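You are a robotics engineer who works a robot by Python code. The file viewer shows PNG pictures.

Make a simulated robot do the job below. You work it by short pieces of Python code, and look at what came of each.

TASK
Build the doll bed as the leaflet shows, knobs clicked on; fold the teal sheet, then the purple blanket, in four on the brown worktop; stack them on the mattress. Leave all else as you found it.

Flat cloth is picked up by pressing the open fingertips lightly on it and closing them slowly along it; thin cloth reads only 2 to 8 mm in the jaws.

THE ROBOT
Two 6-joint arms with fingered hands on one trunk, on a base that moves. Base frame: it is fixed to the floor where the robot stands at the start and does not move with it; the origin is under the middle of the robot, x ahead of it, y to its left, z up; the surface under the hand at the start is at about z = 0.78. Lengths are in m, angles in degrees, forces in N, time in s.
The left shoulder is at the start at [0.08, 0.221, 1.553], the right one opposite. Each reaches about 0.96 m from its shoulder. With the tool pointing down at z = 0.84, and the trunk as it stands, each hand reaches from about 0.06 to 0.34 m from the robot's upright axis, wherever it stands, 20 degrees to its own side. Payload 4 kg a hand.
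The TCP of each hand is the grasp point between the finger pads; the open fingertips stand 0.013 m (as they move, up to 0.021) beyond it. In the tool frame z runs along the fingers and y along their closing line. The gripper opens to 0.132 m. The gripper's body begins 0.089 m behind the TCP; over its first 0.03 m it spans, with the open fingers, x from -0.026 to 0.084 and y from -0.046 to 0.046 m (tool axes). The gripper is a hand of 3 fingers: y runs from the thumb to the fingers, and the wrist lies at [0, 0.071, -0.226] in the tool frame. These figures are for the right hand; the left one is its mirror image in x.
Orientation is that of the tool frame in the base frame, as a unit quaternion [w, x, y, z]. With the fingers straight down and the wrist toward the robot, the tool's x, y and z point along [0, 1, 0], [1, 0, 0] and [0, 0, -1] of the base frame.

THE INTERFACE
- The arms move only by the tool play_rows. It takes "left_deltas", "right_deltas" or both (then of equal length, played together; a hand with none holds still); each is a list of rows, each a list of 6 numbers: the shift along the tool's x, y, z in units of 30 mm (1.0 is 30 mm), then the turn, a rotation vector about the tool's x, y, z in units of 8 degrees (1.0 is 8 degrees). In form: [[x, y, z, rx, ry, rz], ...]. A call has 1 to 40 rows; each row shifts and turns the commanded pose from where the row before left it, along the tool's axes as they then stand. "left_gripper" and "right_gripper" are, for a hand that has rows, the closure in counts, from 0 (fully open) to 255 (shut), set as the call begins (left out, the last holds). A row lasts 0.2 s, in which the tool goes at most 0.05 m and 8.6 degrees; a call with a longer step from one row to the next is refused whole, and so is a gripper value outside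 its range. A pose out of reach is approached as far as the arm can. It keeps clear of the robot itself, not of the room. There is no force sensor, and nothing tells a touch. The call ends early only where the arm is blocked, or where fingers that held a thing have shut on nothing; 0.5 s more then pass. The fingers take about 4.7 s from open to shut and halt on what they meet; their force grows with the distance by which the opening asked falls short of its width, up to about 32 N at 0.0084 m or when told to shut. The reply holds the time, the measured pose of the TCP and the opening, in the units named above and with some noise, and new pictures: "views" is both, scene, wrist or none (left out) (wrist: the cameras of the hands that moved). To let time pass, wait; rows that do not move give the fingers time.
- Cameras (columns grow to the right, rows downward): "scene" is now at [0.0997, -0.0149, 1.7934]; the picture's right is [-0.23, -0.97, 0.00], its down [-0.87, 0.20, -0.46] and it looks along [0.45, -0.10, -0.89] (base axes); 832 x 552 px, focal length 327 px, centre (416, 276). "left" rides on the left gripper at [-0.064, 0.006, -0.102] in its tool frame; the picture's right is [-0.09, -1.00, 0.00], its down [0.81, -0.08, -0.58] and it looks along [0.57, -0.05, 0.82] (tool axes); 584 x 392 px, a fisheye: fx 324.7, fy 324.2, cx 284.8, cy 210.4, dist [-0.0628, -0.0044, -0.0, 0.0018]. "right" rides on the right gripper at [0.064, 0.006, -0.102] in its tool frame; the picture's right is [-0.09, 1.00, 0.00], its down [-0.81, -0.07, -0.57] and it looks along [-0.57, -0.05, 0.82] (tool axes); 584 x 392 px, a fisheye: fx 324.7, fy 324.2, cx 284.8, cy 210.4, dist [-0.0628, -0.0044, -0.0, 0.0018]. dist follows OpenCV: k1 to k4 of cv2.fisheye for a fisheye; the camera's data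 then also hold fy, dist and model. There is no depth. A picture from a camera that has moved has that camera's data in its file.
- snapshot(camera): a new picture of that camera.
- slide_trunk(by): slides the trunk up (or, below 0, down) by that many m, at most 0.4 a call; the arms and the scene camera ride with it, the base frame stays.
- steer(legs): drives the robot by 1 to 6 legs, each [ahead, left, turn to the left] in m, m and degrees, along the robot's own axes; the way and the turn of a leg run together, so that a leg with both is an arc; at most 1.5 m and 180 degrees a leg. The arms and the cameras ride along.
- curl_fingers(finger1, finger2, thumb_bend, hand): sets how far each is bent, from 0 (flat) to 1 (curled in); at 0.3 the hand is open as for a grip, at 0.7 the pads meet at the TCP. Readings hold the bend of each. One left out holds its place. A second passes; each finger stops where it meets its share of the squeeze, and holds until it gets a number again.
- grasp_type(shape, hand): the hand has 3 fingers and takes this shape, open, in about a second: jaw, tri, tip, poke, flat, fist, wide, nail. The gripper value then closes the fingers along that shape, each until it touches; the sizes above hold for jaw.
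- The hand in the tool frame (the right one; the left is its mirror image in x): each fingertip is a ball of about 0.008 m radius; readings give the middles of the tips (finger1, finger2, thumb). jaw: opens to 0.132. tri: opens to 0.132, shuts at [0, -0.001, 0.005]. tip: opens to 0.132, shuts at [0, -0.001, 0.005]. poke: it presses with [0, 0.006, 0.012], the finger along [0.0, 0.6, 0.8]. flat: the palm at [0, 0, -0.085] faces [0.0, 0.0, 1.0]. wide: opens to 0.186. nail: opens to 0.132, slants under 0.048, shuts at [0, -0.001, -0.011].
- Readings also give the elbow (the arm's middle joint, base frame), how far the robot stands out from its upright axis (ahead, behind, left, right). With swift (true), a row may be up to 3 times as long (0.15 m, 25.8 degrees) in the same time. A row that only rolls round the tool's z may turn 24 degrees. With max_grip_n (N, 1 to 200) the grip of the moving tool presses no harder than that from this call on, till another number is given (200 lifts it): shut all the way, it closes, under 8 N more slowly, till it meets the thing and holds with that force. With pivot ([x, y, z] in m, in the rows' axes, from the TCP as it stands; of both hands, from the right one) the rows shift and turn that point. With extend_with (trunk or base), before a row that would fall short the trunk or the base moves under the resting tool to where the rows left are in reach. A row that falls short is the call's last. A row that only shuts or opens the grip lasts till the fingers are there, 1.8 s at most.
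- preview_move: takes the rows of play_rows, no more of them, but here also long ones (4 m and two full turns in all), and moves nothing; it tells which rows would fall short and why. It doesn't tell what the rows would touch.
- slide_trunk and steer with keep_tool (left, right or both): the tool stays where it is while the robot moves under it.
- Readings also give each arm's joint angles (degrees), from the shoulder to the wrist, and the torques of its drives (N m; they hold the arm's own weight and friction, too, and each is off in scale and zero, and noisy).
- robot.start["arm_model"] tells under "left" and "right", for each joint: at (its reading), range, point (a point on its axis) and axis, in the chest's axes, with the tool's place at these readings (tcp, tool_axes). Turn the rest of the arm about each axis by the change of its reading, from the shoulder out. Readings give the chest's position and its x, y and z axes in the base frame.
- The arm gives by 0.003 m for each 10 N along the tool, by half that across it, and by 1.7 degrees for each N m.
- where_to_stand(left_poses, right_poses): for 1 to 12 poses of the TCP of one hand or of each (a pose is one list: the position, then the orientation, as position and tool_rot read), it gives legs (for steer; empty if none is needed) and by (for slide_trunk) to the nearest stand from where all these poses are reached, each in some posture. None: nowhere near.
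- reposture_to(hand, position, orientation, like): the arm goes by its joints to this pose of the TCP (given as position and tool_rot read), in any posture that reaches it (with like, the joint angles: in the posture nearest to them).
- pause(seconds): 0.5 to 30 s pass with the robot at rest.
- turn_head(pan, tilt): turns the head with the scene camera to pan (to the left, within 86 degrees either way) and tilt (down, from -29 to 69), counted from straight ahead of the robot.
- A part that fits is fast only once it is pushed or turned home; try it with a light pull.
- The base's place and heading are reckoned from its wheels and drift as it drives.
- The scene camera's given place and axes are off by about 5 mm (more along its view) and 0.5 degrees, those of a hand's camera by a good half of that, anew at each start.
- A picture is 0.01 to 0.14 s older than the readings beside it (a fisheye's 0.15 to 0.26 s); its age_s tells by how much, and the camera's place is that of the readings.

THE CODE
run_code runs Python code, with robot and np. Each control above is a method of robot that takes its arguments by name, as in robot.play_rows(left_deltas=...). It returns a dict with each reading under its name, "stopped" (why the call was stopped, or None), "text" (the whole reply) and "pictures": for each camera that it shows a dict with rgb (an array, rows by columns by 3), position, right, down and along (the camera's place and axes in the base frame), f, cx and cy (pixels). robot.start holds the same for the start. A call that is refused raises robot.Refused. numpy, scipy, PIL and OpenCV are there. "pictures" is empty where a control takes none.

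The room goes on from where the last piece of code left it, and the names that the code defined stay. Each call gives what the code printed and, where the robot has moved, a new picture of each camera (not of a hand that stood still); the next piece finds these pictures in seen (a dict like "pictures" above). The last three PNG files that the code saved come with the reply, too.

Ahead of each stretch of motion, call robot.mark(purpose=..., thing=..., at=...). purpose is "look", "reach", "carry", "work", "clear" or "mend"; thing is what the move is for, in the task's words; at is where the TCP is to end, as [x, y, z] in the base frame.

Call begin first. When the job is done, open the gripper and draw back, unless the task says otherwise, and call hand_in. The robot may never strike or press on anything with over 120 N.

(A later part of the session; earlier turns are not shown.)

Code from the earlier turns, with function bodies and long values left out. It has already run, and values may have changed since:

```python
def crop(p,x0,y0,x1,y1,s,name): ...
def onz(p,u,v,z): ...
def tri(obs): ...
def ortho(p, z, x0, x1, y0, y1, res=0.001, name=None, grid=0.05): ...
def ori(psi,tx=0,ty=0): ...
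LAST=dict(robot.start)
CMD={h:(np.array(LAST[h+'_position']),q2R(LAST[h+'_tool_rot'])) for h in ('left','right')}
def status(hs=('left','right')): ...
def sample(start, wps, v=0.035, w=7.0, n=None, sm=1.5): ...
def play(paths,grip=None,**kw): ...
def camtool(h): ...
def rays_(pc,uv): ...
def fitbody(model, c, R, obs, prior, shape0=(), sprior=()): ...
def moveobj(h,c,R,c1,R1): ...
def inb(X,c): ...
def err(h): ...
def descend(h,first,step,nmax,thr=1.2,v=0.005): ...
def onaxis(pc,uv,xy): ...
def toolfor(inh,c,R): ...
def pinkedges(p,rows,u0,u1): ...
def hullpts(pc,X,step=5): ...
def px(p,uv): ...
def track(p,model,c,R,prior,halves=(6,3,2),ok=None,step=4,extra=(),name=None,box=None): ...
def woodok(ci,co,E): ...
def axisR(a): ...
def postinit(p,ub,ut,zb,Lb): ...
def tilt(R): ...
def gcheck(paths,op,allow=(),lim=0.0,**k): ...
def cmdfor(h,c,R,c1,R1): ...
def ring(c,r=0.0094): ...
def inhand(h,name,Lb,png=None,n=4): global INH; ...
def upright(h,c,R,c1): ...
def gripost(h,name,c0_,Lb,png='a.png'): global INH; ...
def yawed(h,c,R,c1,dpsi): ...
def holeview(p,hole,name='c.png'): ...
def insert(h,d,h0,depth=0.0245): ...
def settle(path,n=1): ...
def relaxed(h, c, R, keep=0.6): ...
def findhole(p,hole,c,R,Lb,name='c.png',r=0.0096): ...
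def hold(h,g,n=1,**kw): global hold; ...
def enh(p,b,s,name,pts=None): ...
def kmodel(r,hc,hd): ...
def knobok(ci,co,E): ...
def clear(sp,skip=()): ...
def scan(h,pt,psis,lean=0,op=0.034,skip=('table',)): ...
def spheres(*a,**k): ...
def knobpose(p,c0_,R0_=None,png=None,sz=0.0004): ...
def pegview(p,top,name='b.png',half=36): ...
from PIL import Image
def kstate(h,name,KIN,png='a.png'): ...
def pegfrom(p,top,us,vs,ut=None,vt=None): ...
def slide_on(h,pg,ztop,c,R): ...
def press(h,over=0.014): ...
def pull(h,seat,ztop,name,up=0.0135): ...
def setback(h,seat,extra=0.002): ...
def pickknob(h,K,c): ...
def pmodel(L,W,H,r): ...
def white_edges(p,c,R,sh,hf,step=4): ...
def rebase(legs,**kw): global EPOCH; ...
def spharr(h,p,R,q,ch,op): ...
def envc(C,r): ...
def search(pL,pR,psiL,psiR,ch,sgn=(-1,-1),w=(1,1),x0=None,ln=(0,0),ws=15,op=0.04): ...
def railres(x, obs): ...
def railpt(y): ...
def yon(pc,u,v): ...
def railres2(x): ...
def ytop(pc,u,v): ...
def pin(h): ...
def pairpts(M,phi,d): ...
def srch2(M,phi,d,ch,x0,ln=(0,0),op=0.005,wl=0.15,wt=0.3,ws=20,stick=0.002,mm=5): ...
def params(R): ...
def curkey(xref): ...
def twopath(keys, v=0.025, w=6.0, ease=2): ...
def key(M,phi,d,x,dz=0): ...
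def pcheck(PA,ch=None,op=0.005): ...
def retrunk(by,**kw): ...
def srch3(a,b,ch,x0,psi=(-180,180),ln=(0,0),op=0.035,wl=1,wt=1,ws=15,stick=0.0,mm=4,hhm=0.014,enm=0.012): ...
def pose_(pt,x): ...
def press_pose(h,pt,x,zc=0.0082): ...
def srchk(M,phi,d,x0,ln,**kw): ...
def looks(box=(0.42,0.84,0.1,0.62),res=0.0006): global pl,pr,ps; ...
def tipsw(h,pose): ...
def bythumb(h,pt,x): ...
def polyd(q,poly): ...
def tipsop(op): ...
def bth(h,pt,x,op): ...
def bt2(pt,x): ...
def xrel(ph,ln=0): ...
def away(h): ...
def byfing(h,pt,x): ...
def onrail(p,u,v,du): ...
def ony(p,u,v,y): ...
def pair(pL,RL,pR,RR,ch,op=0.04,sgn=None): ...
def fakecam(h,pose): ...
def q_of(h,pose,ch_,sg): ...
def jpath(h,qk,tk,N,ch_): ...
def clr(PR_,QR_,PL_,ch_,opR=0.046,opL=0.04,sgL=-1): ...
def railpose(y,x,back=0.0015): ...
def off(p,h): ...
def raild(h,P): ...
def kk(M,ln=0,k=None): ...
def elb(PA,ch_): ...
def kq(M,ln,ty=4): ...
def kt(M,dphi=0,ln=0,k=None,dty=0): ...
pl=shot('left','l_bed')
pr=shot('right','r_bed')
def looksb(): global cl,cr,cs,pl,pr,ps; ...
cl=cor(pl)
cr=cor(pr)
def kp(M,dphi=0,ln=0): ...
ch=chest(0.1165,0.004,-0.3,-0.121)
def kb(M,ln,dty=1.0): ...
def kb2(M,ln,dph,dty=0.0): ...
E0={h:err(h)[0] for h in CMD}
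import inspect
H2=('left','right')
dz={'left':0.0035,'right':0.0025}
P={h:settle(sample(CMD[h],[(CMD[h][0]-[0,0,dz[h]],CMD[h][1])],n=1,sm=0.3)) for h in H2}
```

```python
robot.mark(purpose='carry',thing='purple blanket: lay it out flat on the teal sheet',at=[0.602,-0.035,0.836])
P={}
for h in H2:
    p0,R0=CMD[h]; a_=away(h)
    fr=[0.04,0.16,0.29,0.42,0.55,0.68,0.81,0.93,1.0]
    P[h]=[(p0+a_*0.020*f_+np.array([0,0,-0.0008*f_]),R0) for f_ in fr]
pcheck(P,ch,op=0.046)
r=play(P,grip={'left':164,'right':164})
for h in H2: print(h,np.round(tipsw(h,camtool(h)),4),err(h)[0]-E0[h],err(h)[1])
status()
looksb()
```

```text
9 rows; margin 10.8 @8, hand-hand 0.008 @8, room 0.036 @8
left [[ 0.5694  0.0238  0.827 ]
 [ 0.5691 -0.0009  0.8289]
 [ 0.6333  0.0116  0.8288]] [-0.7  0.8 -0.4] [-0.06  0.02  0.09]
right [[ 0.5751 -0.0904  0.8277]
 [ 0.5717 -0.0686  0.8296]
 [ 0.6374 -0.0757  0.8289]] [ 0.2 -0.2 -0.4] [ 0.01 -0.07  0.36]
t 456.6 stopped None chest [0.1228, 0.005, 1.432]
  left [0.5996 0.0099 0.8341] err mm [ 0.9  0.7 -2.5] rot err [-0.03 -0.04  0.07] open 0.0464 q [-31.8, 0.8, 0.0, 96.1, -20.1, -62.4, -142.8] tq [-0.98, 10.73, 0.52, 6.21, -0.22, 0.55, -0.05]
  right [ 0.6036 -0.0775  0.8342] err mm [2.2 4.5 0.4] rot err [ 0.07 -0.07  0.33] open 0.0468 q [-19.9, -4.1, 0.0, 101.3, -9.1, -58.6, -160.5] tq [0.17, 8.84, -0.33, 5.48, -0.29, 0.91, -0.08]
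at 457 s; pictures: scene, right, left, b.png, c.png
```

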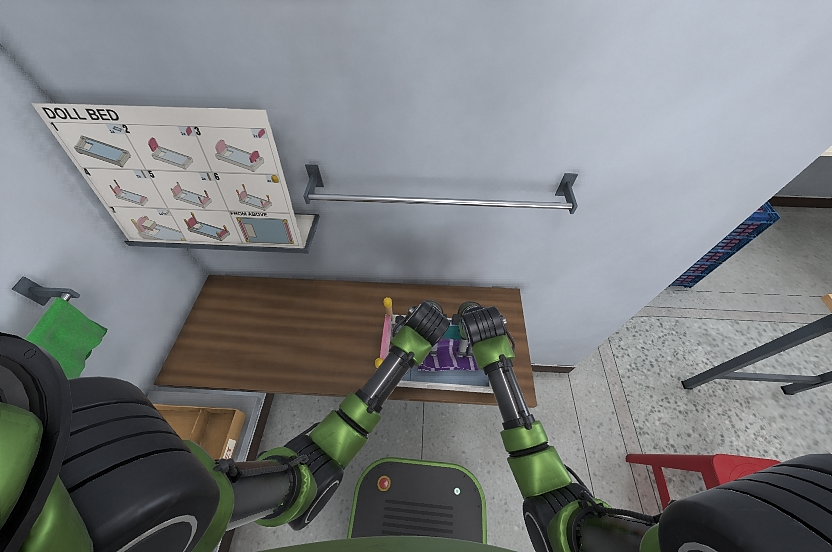

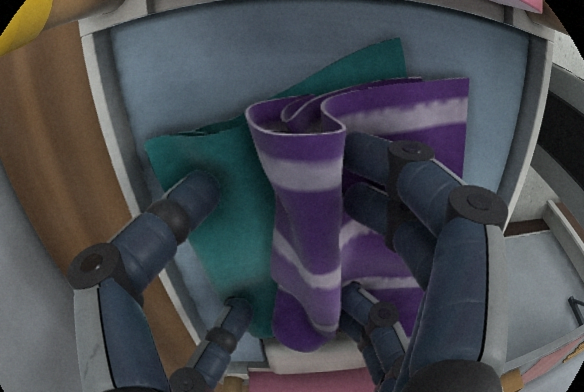

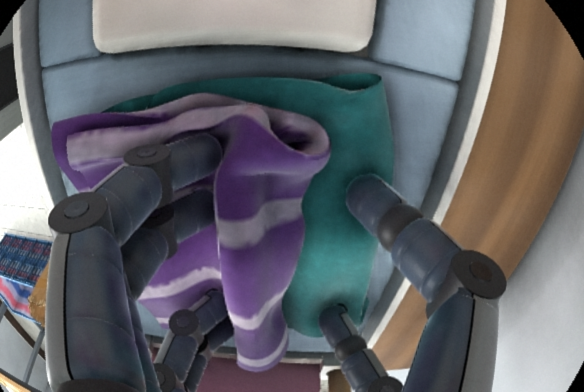

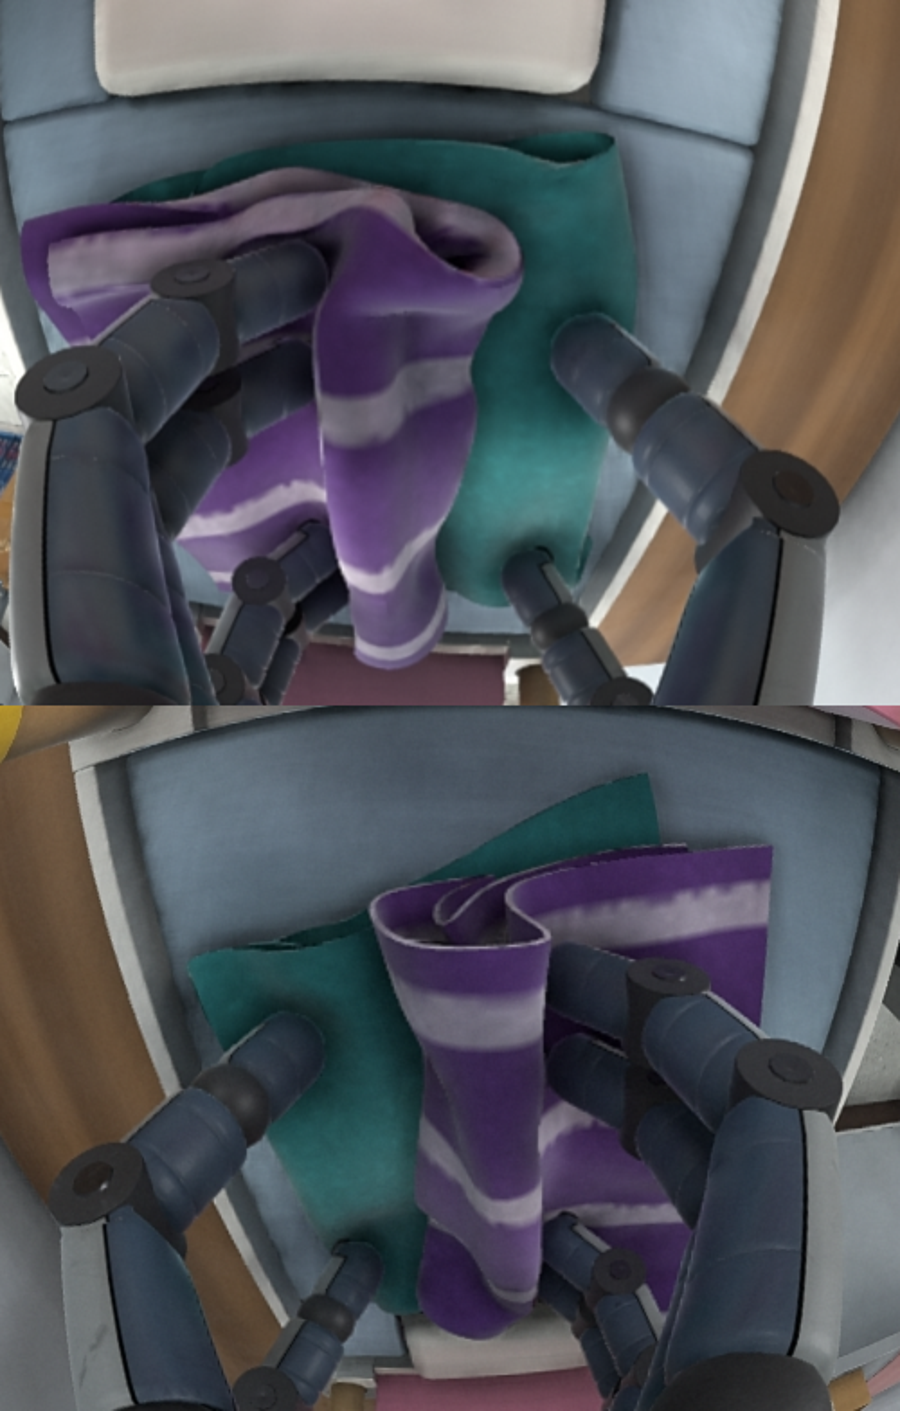

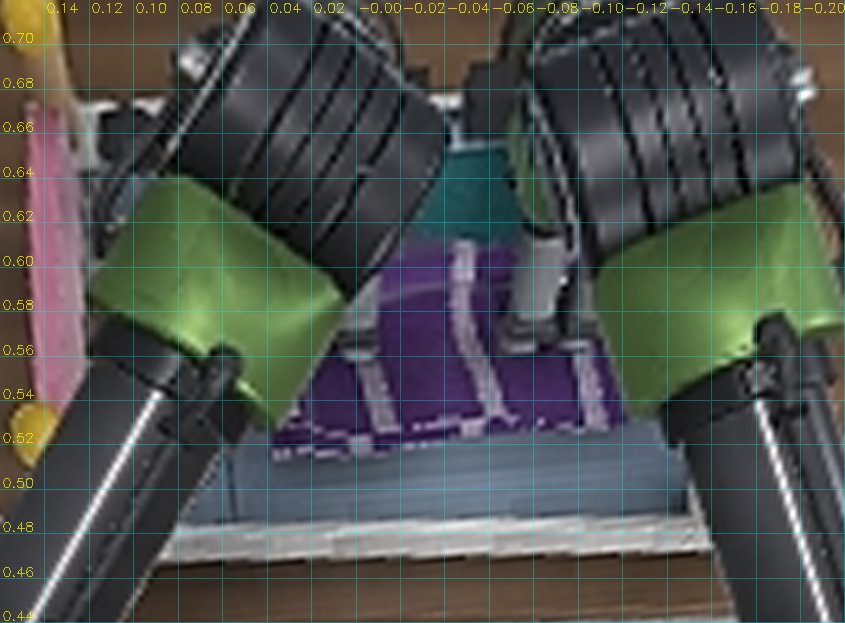

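```python
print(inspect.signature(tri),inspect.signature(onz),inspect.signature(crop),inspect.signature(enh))
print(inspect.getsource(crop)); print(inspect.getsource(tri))
a=Image.fromarray(pr['rgb'][30:370,200:500]).resize((900,1020),Image.BICUBIC); a.save('a.png')
b=Image.fromarray(pl['rgb'][60:392,40:360]).resize((960,996),Image.BICUBIC); b.save('b.png')
```

```text
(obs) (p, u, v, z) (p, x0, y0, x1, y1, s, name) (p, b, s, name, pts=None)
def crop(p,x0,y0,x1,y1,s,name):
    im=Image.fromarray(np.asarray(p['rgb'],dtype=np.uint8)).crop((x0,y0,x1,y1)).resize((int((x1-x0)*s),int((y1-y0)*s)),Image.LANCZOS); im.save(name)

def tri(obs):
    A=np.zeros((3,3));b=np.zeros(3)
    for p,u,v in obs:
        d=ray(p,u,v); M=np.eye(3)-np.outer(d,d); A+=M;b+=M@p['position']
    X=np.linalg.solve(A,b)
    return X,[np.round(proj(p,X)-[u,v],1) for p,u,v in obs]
at 457 s; pictures: a.png, b.png
```

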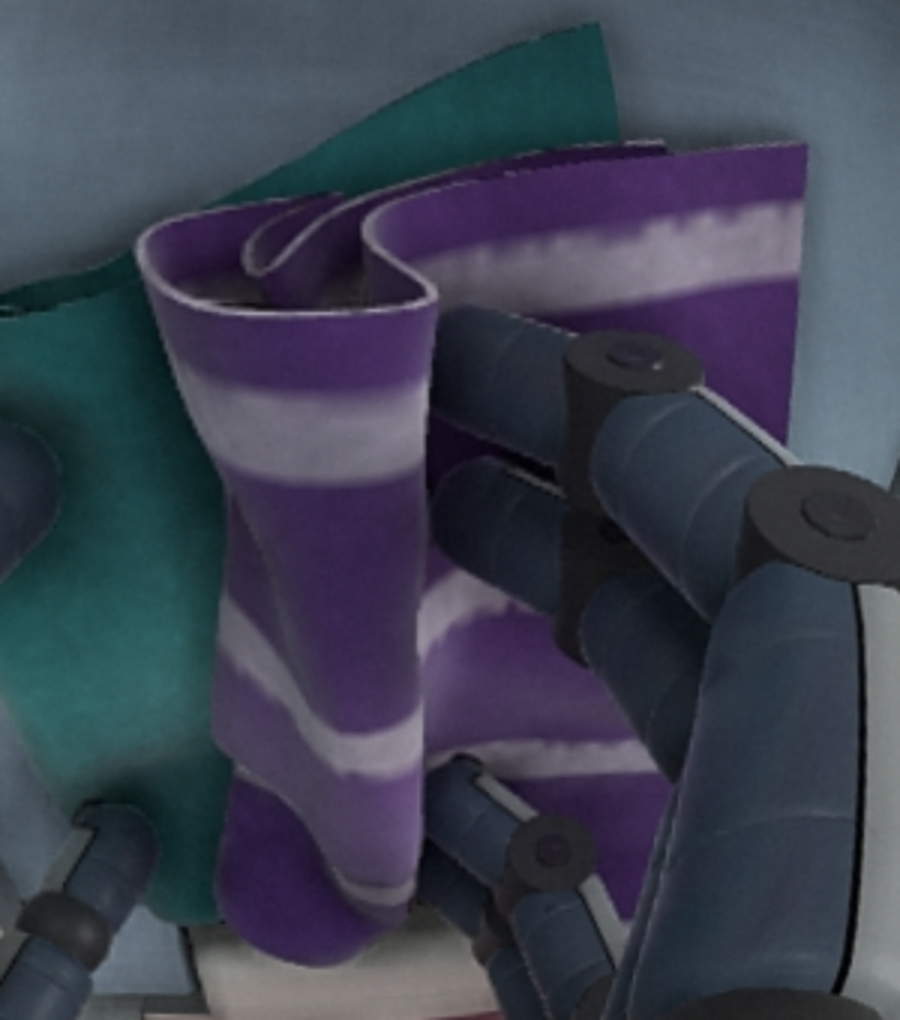

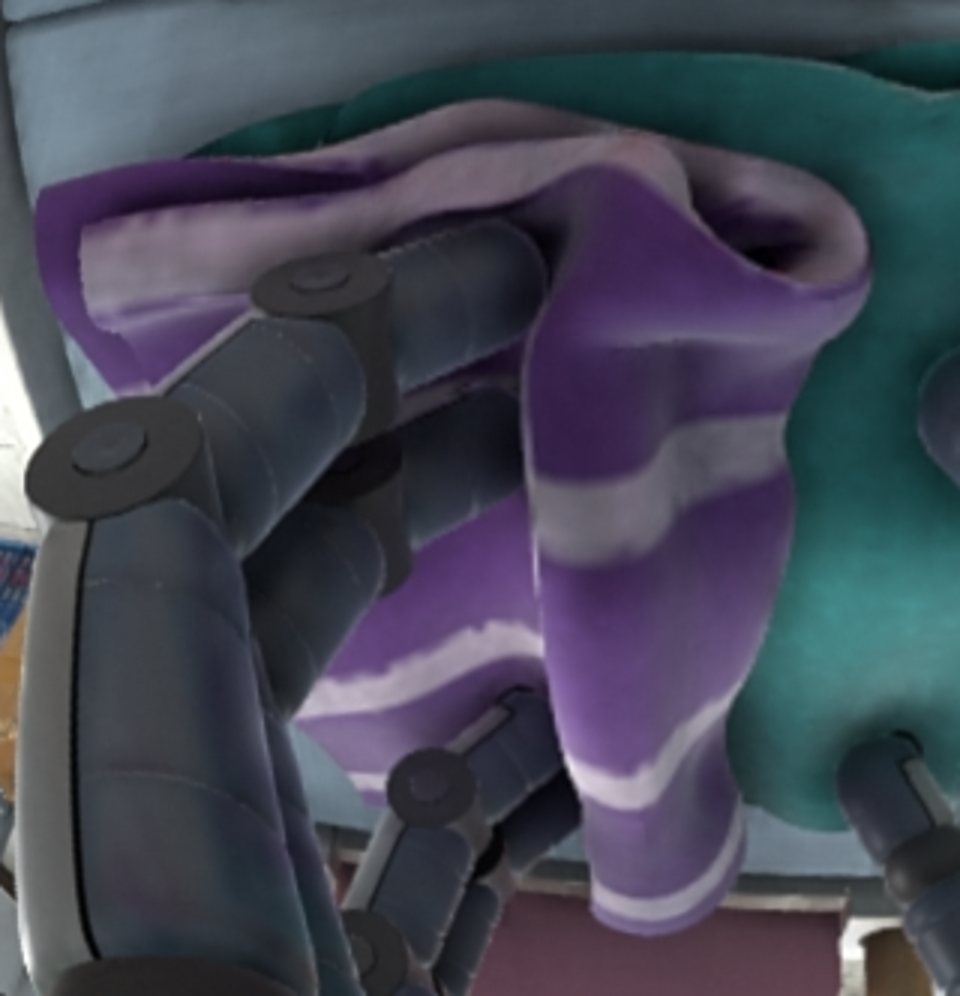

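```python
for nm,r_,l_ in [('mid near',(338.3,278.3),(230,319.3)),('mid far',(274,236.7),(282.7,293.3)),('right near',(342.7,173.3),(237.7,358.3)),('right far',(265,166.7),(287.7,336.7)),('left near',(337.3,327.7),(217.7,231.7)),('left far',(278.3,285),(301.7,206.7)),('mid top',(320,281),(249,324))]:
    X,res=tri([(cr,*r_),(cl,*l_)]); print(nm,np.round(X,4),res)
for nm,uv,z in [('top hem corner R',(469,77.7),0.825),('inner hem corner R',(421.5,77),0.824),('teal corner',(399.5,37.5),0.817),('teal far corner',(145,139),0.818)]:
    print(nm,np.round(onz(cr,*uv,z),4))
for nm,uv,z in [('top hem corner L',(67.3,136),0.827),('bottom hem corner L',(53,122),0.822),('teal far corner L',(380,74),0.82),('far end L',(330,145),0.83)]:
    print(nm,np.round(onz(cl,*uv,z),4))
print(params(CMD['left'][1]),params(CMD['right'][1]))
```

```text
mid near [ 0.5824 -0.0458  0.851 ] [array([0.5, 0. ]), array([ 0.4, -0. ])]
mid far [ 0.6073 -0.0507  0.8297] [array([ 2.7, -0.3]), array([2.3, 0.3])]
right near [ 0.5847 -0.094   0.8484] [array([-0.3, -0. ]), array([-0.2,  0. ])]
right far [ 0.6113 -0.0883  0.8337] [array([-4.5,  0.6]), array([-2.7, -0.3])]
left near [0.578  0.0029 0.8461] [array([-0.4, -0. ]), array([-0.7,  0.1])]
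left far [ 0.609  -0.0032  0.8193] [array([-0.5,  0.1]), array([-0.6, -0.1])]
mid top [ 0.5906 -0.0464  0.8522] [array([-0.9, -0. ]), array([-0.8,  0. ])]
top hem corner R [ 0.5302 -0.1238  0.825 ]
inner hem corner R [ 0.5513 -0.1209  0.824 ]
teal corner [ 0.5587 -0.1345  0.817 ]
teal far corner [ 0.6605 -0.0965  0.818 ]
top hem corner L [0.508  0.0289 0.827 ]
bottom hem corner L [0.4961 0.0336 0.822 ]
teal far corner L [0.6287 0.0581 0.82  ]
far end L [0.6138 0.0322 0.83  ]
[-179.6803   -0.6942    3.0508] [-176.6608   -0.6956   -3.2821]
at 457 s; pictures: none, as the robot has not moved
```

```python
xl=params(CMD['left'][1]); xr=params(CMD['right'][1])
for ln in (-10,10):
    R_=ori(xl[0],xl[1]+ln,xl[2]); print(ln,np.round(R_[:,2],3),np.round(np.array(LAST['left_fingertips'])@R_.T,4))
def fpose(h,pt,x):
    R_=ori(*x); return (np.array(pt)-R_@np.array(LAST[h+'_fingertips'])[:2].mean(0)-E0[h]/1000,R_)
for sg in (-1,1):
    wl=[fpose('left',p_,(xl[0],xl[1]+sg*l_,xl[2])) for p_,l_ in [((0.567,0.0115,0.842),3),((0.575,0.0115,0.848),5),((0.590,0.0115,0.848),7),((0.604,0.0115,0.842),8),((0.613,0.0115,0.831),8)]]
    Pl=sample(CMD['left'],wl,v=0.010,w=3)
    P={'left':Pl,'right':[CMD['right']]*len(Pl)}
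    pcheck(P,ch,op=0.046); print(np.round(tipsw('left',Pl[-1]),4))
```

```text
-10 [-0.185 -0.054 -0.981] [[-0.0311  0.0122 -0.0007]
 [-0.0311 -0.0125  0.0013]
 [ 0.0321 -0.0001 -0.0099]]
10 [ 0.162 -0.052 -0.985] [[-0.029   0.0122 -0.0113]
 [-0.0297 -0.0125 -0.0095]
 [ 0.0336 -0.0001  0.0017]]
9 rows; margin 10.8 @0, hand-hand 0.008 @0, room 0.017 @8
[[ 0.611   0.0222  0.8331]
 [ 0.611  -0.0026  0.8351]
 [ 0.6746  0.0098  0.8261]]
9 rows; margin 10.8 @0, hand-hand 0.008 @0, room 0.027 @8
[[ 0.6113  0.0222  0.8332]
 [ 0.6107 -0.0026  0.835 ]
 [ 0.6743  0.0098  0.8439]]
at 457 s; pictures: none, as the robot has not moved
```

```python
robot.mark(purpose='work',thing='purple blanket: lay its standing fold flat',at=[0.642,0.010,0.842])
wl=[fpose('left',p_,(xl[0],xl[1]+l_,xl[2])) for p_,l_ in [((0.568,0.0115,0.840),2),((0.576,0.0115,0.846),4),((0.590,0.0115,0.846),5),((0.604,0.0115,0.841),6),((0.614,0.0115,0.831),6)]]
Pl=settle(sample(CMD['left'],wl,v=0.009,w=3))
pcheck({'left':Pl,'right':[CMD['right']]*len(Pl)},ch,op=0.046)
r=play({'left':Pl})
for h in H2: print(h,np.round(tipsw(h,camtool(h)),4),err(h)[0]-E0[h],err(h)[1])
looksb()
```

```text
10 rows; margin 10.8 @0, hand-hand 0.008 @0, room 0.024 @8
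left [[ 0.6126  0.0239  0.8304]
 [ 0.6126 -0.0008  0.8325]
 [ 0.6776  0.012   0.8387]] [-0.1  0.4 -0.1] [-0.41 -0.14  0.12]
right [[ 0.5729 -0.0914  0.8283]
 [ 0.5718 -0.0686  0.8297]
 [ 0.6375 -0.0757  0.829 ]] [ 0.3 -0.2 -0.3] [ 0.03 -0.07  0.35]
at 459 s; pictures: scene, left, b.png, c.png
```

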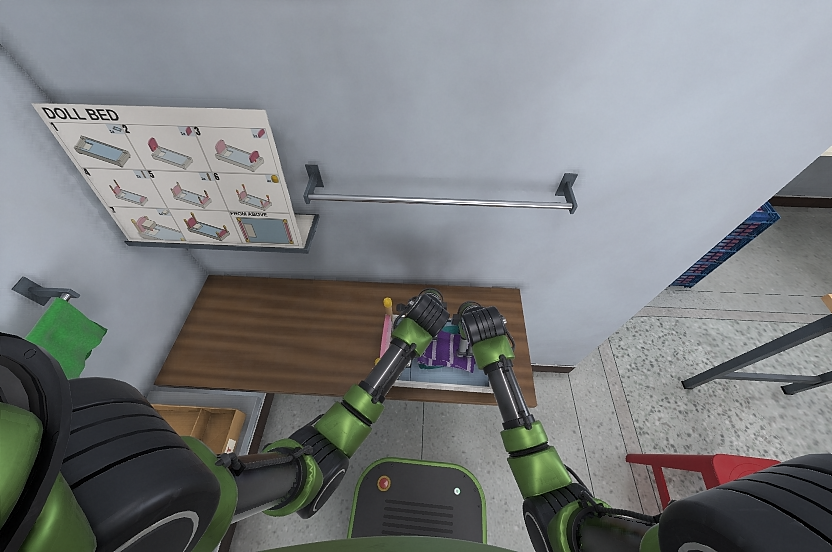

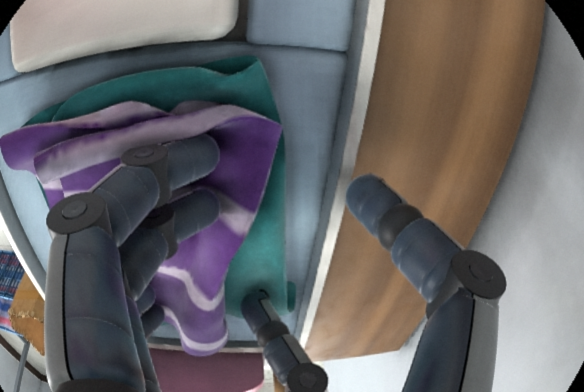

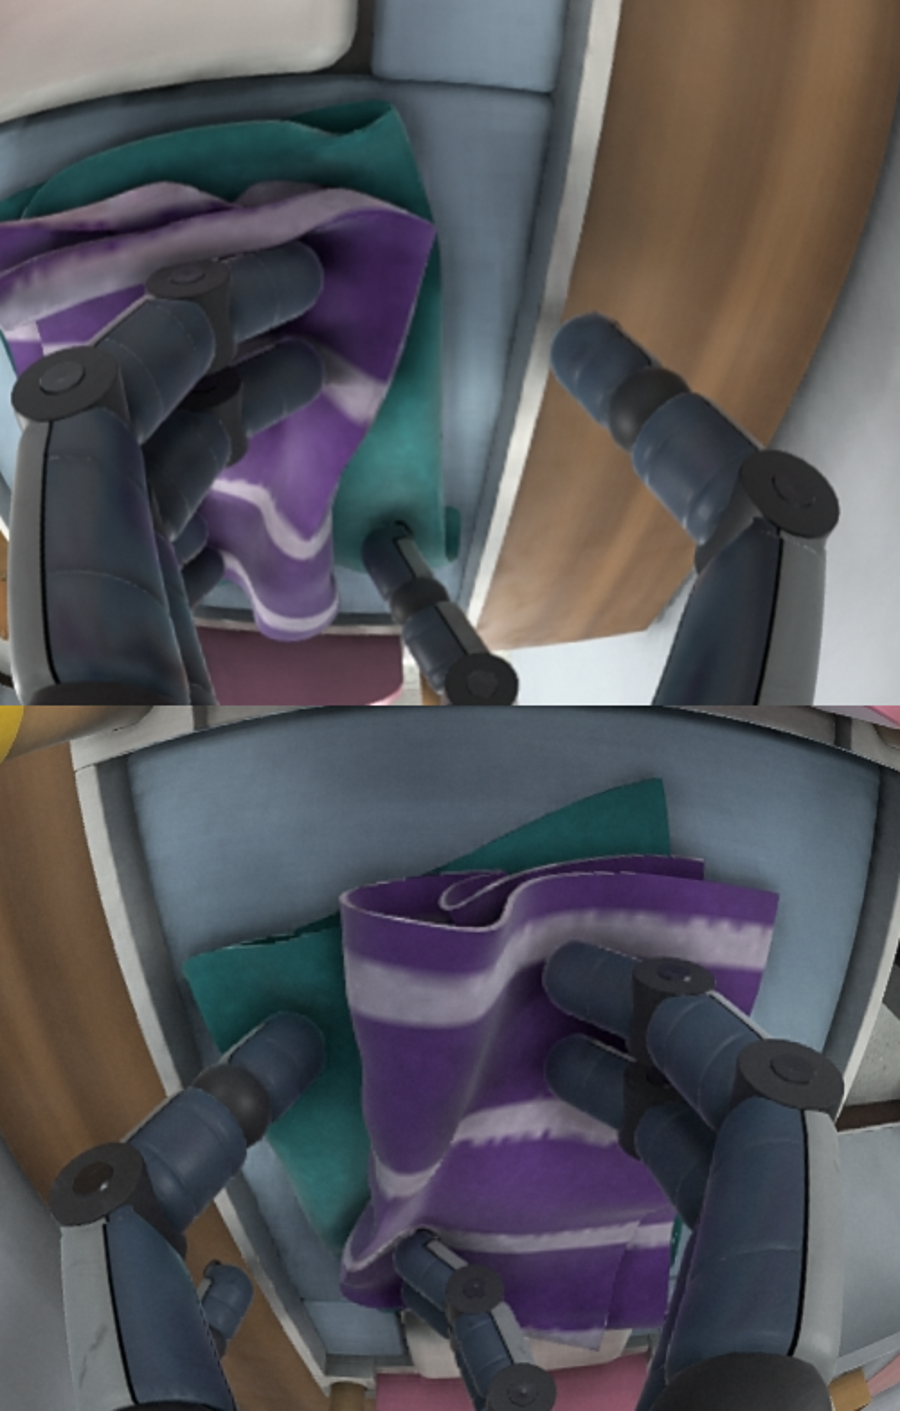

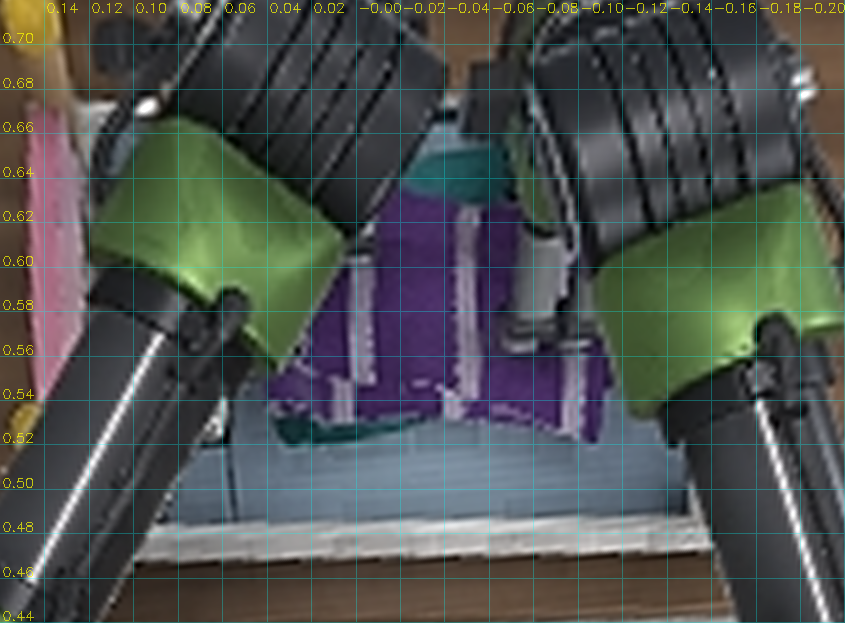

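```python
robot.mark(purpose='work',thing='purple blanket: lay its standing fold flat',at=[0.648,-0.079,0.842])
wr=[fpose('right',p_,(xr[0],xr[1]+l_,xr[2])) for p_,l_ in [((0.574,-0.080,0.840),2),((0.585,-0.081,0.846),4),((0.599,-0.082,0.845),5),((0.611,-0.083,0.838),6),((0.617,-0.083,0.8295),6)]]
Pr=settle(sample(CMD['right'],wr,v=0.009,w=3))
c_=pcheck({'right':Pr,'left':[CMD['left']]*len(Pr)},ch,op=0.046)
assert c_[:,0].min()>3 and c_[:,1].min()>0.005 and c_[:,2].min()>0.01
r=play({'right':Pr})
for h in H2: print(h,np.round(tipsw(h,camtool(h)),4),err(h)[0]-E0[h],err(h)[1])
looksb()
```

```text
10 rows; margin 9.8 @8, hand-hand 0.010 @0, room 0.024 @0
left [[ 0.613   0.0245  0.8308]
 [ 0.6129 -0.0004  0.8322]
 [ 0.677   0.0123  0.8388]] [-0.6  0.7  0.1] [-0.4  -0.25  0.08]
right [[ 0.6178 -0.0942  0.8291]
 [ 0.6166 -0.0714  0.8305]
 [ 0.682  -0.0785  0.8366]] [0.2 0.4 0.3] [-0.08 -0.05  0.33]
at 461 s; pictures: scene, right, b.png, c.png
```

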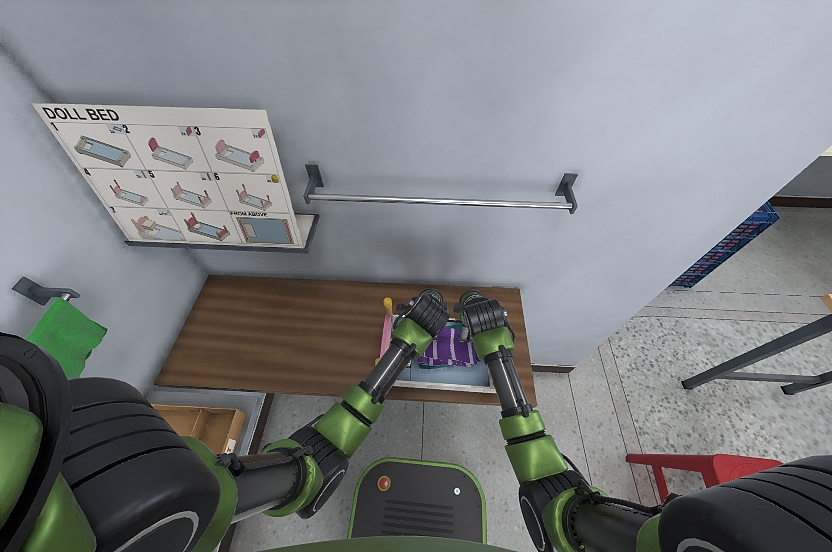

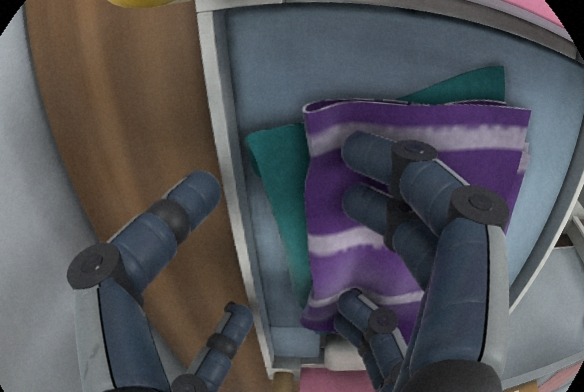

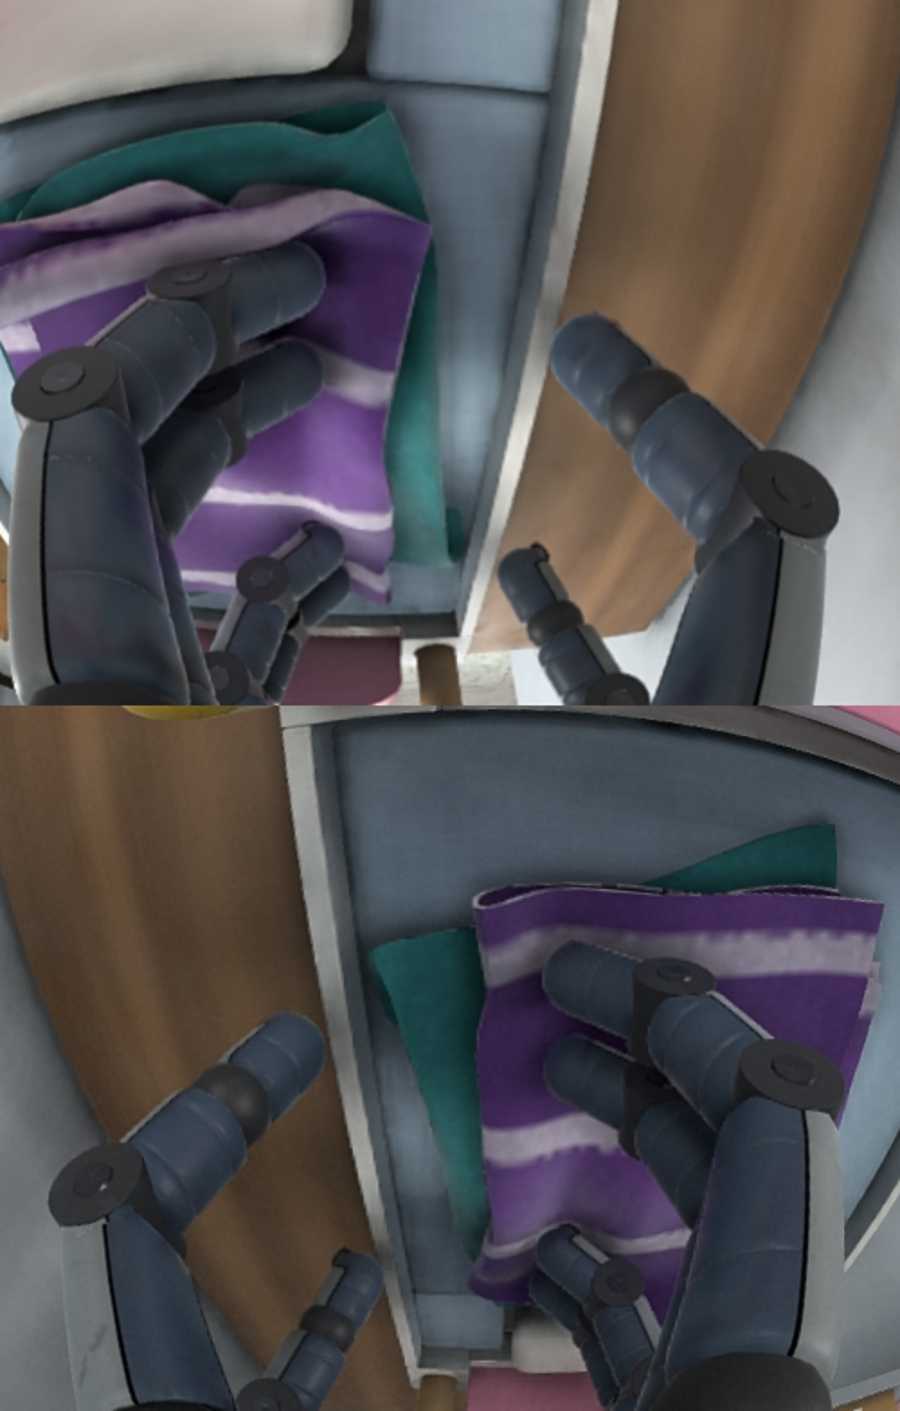

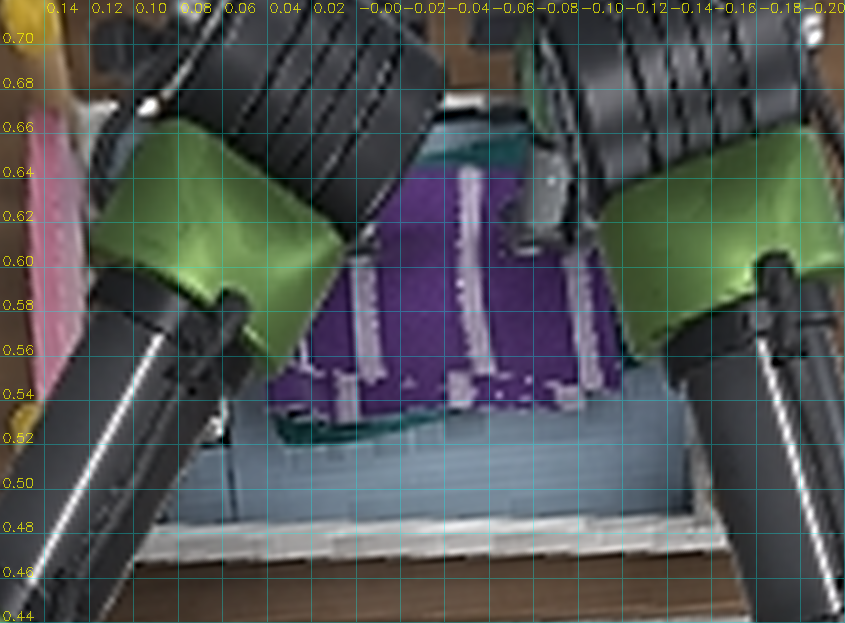

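```python
robot.mark(purpose='clear',thing='purple blanket',at=[0.61,-0.035,0.945])
P={}
for h,sy in (('left',1),('right',-1)):
    p0,R0=CMD[h]
    P[h]=sample(CMD[h],[(p0+[0,0,0.035],R0),(p0+[-0.04,sy*0.012,0.105],R0)],n=7)
c_=pcheck(P,ch,op=0.08)
assert c_[:,0].min()>3 and c_[:,1].min()>0.005 and c_[:,2].min()>0.01
r=play(P,grip={'left':100,'right':100})
status()
looksb()
```

```text
7 rows; margin 6.8 @6, hand-hand 0.013 @0, room 0.026 @0
t 463.1 stopped None chest [0.1232, 0.0049, 1.432]
  left [0.6029 0.0227 0.9447] err mm [ 0.9  0.7 -2.7] rot err [-0.45 -0.28 -0.03] open 0.0808 q [-31.7, -0.6, 0.0, 114.9, -20.9, -73.2, -148.2] tq [-0.37, 11.24, 0.08, 6.84, -0.35, 0.45, 0.05]
  right [ 0.6074 -0.0928  0.9419] err mm [ 1.6  4.6 -0.4] rot err [ 0.05 -0.24  0.32] open 0.0811 q [-18.4, -5.3, 0.0, 119.4, -8.6, -69.1, -164.5] tq [-0.04, 8.29, -1.23, 6.05, -0.08, 0.67, -0.21]
at 463 s; pictures: scene, right, left, b.png, c.png
```

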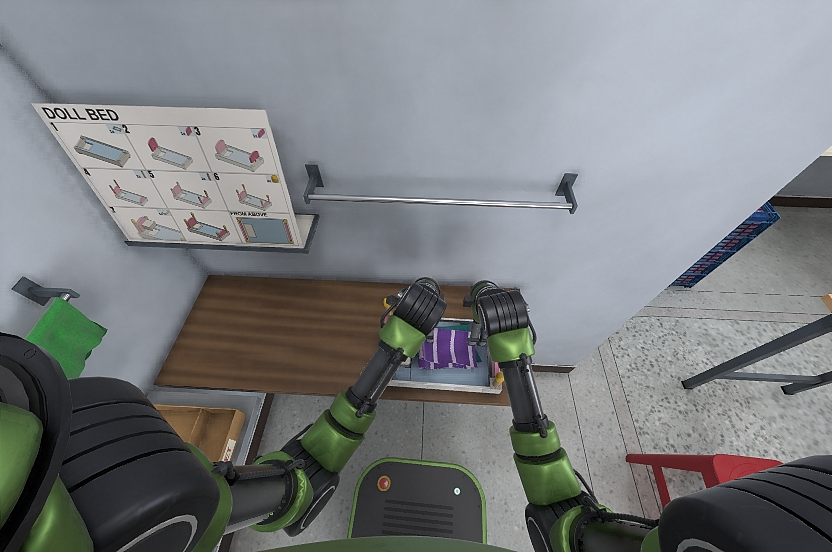

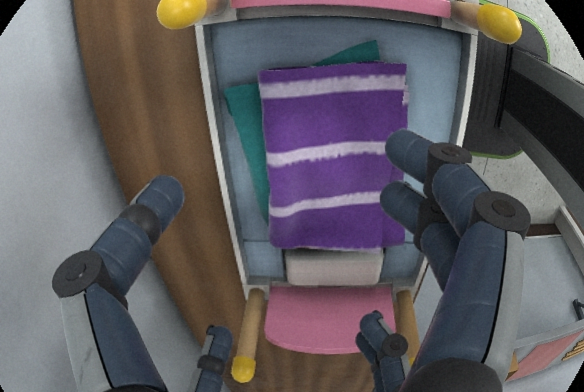

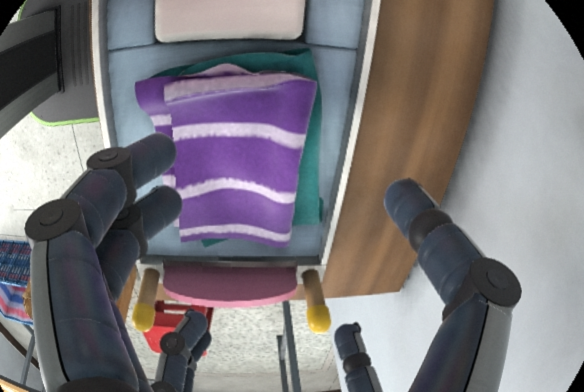

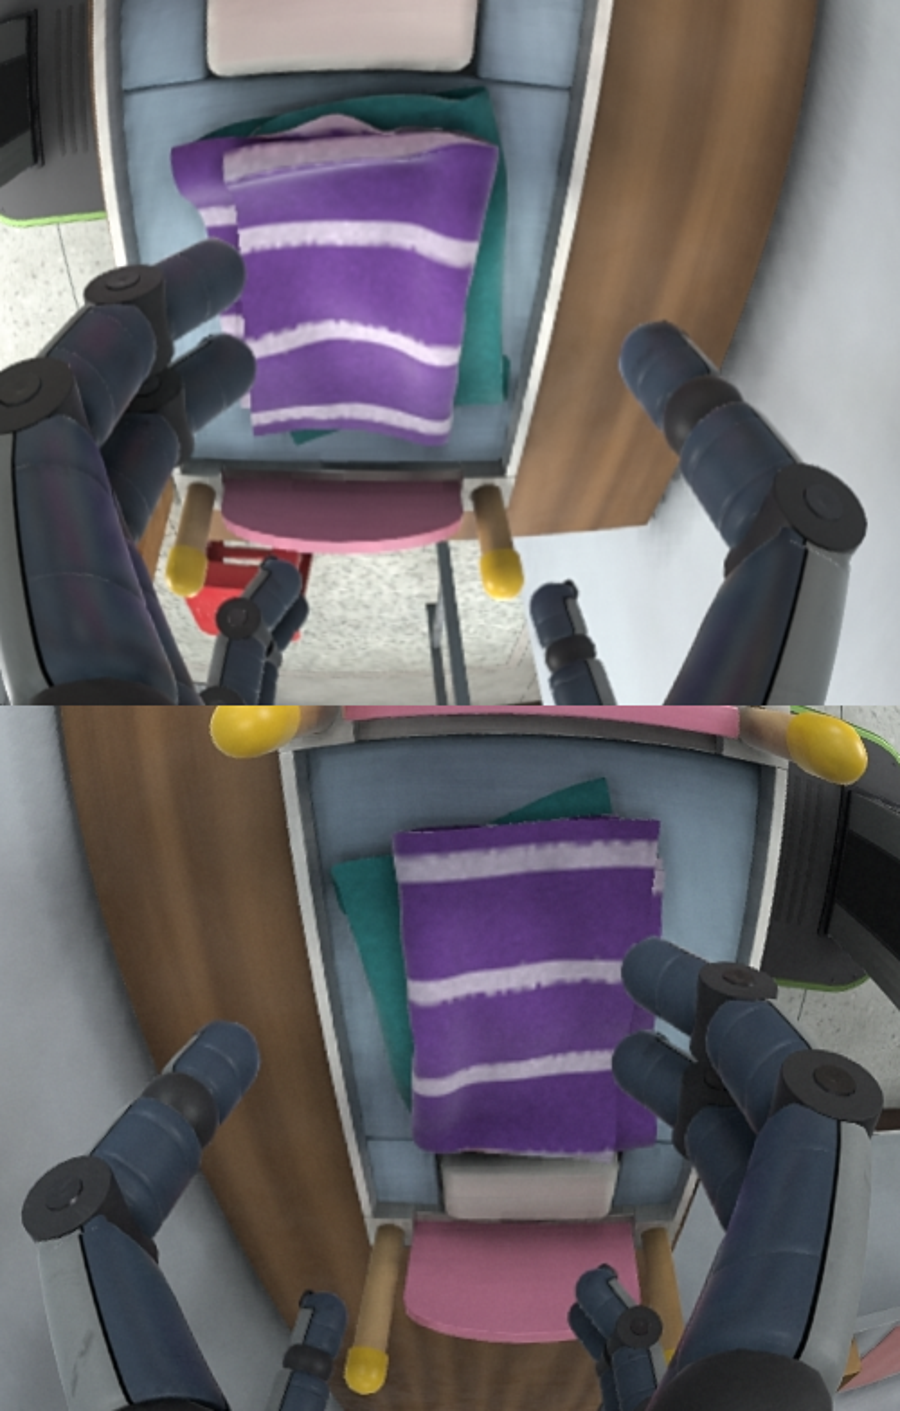

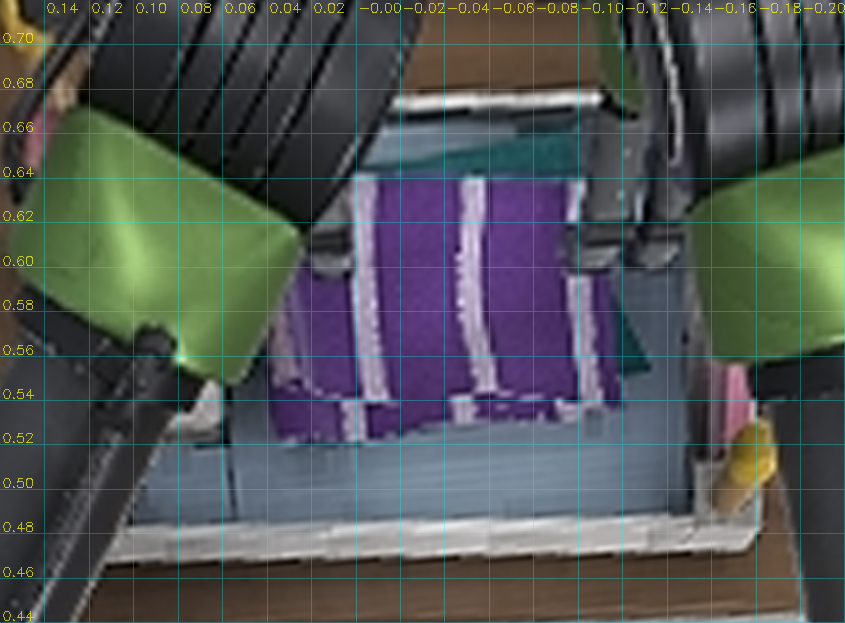

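```python
crop(pl,110,30,350,270,4.2,'a.png'); crop(pr,200,25,440,265,4.2,'b.png')
ortho(cl,0.825,0.47,0.69,-0.17,0.09,res=0.0003,name='c.png',grid=0.02)
```

```text
at 463 s; pictures: a.png, b.png, c.png
```

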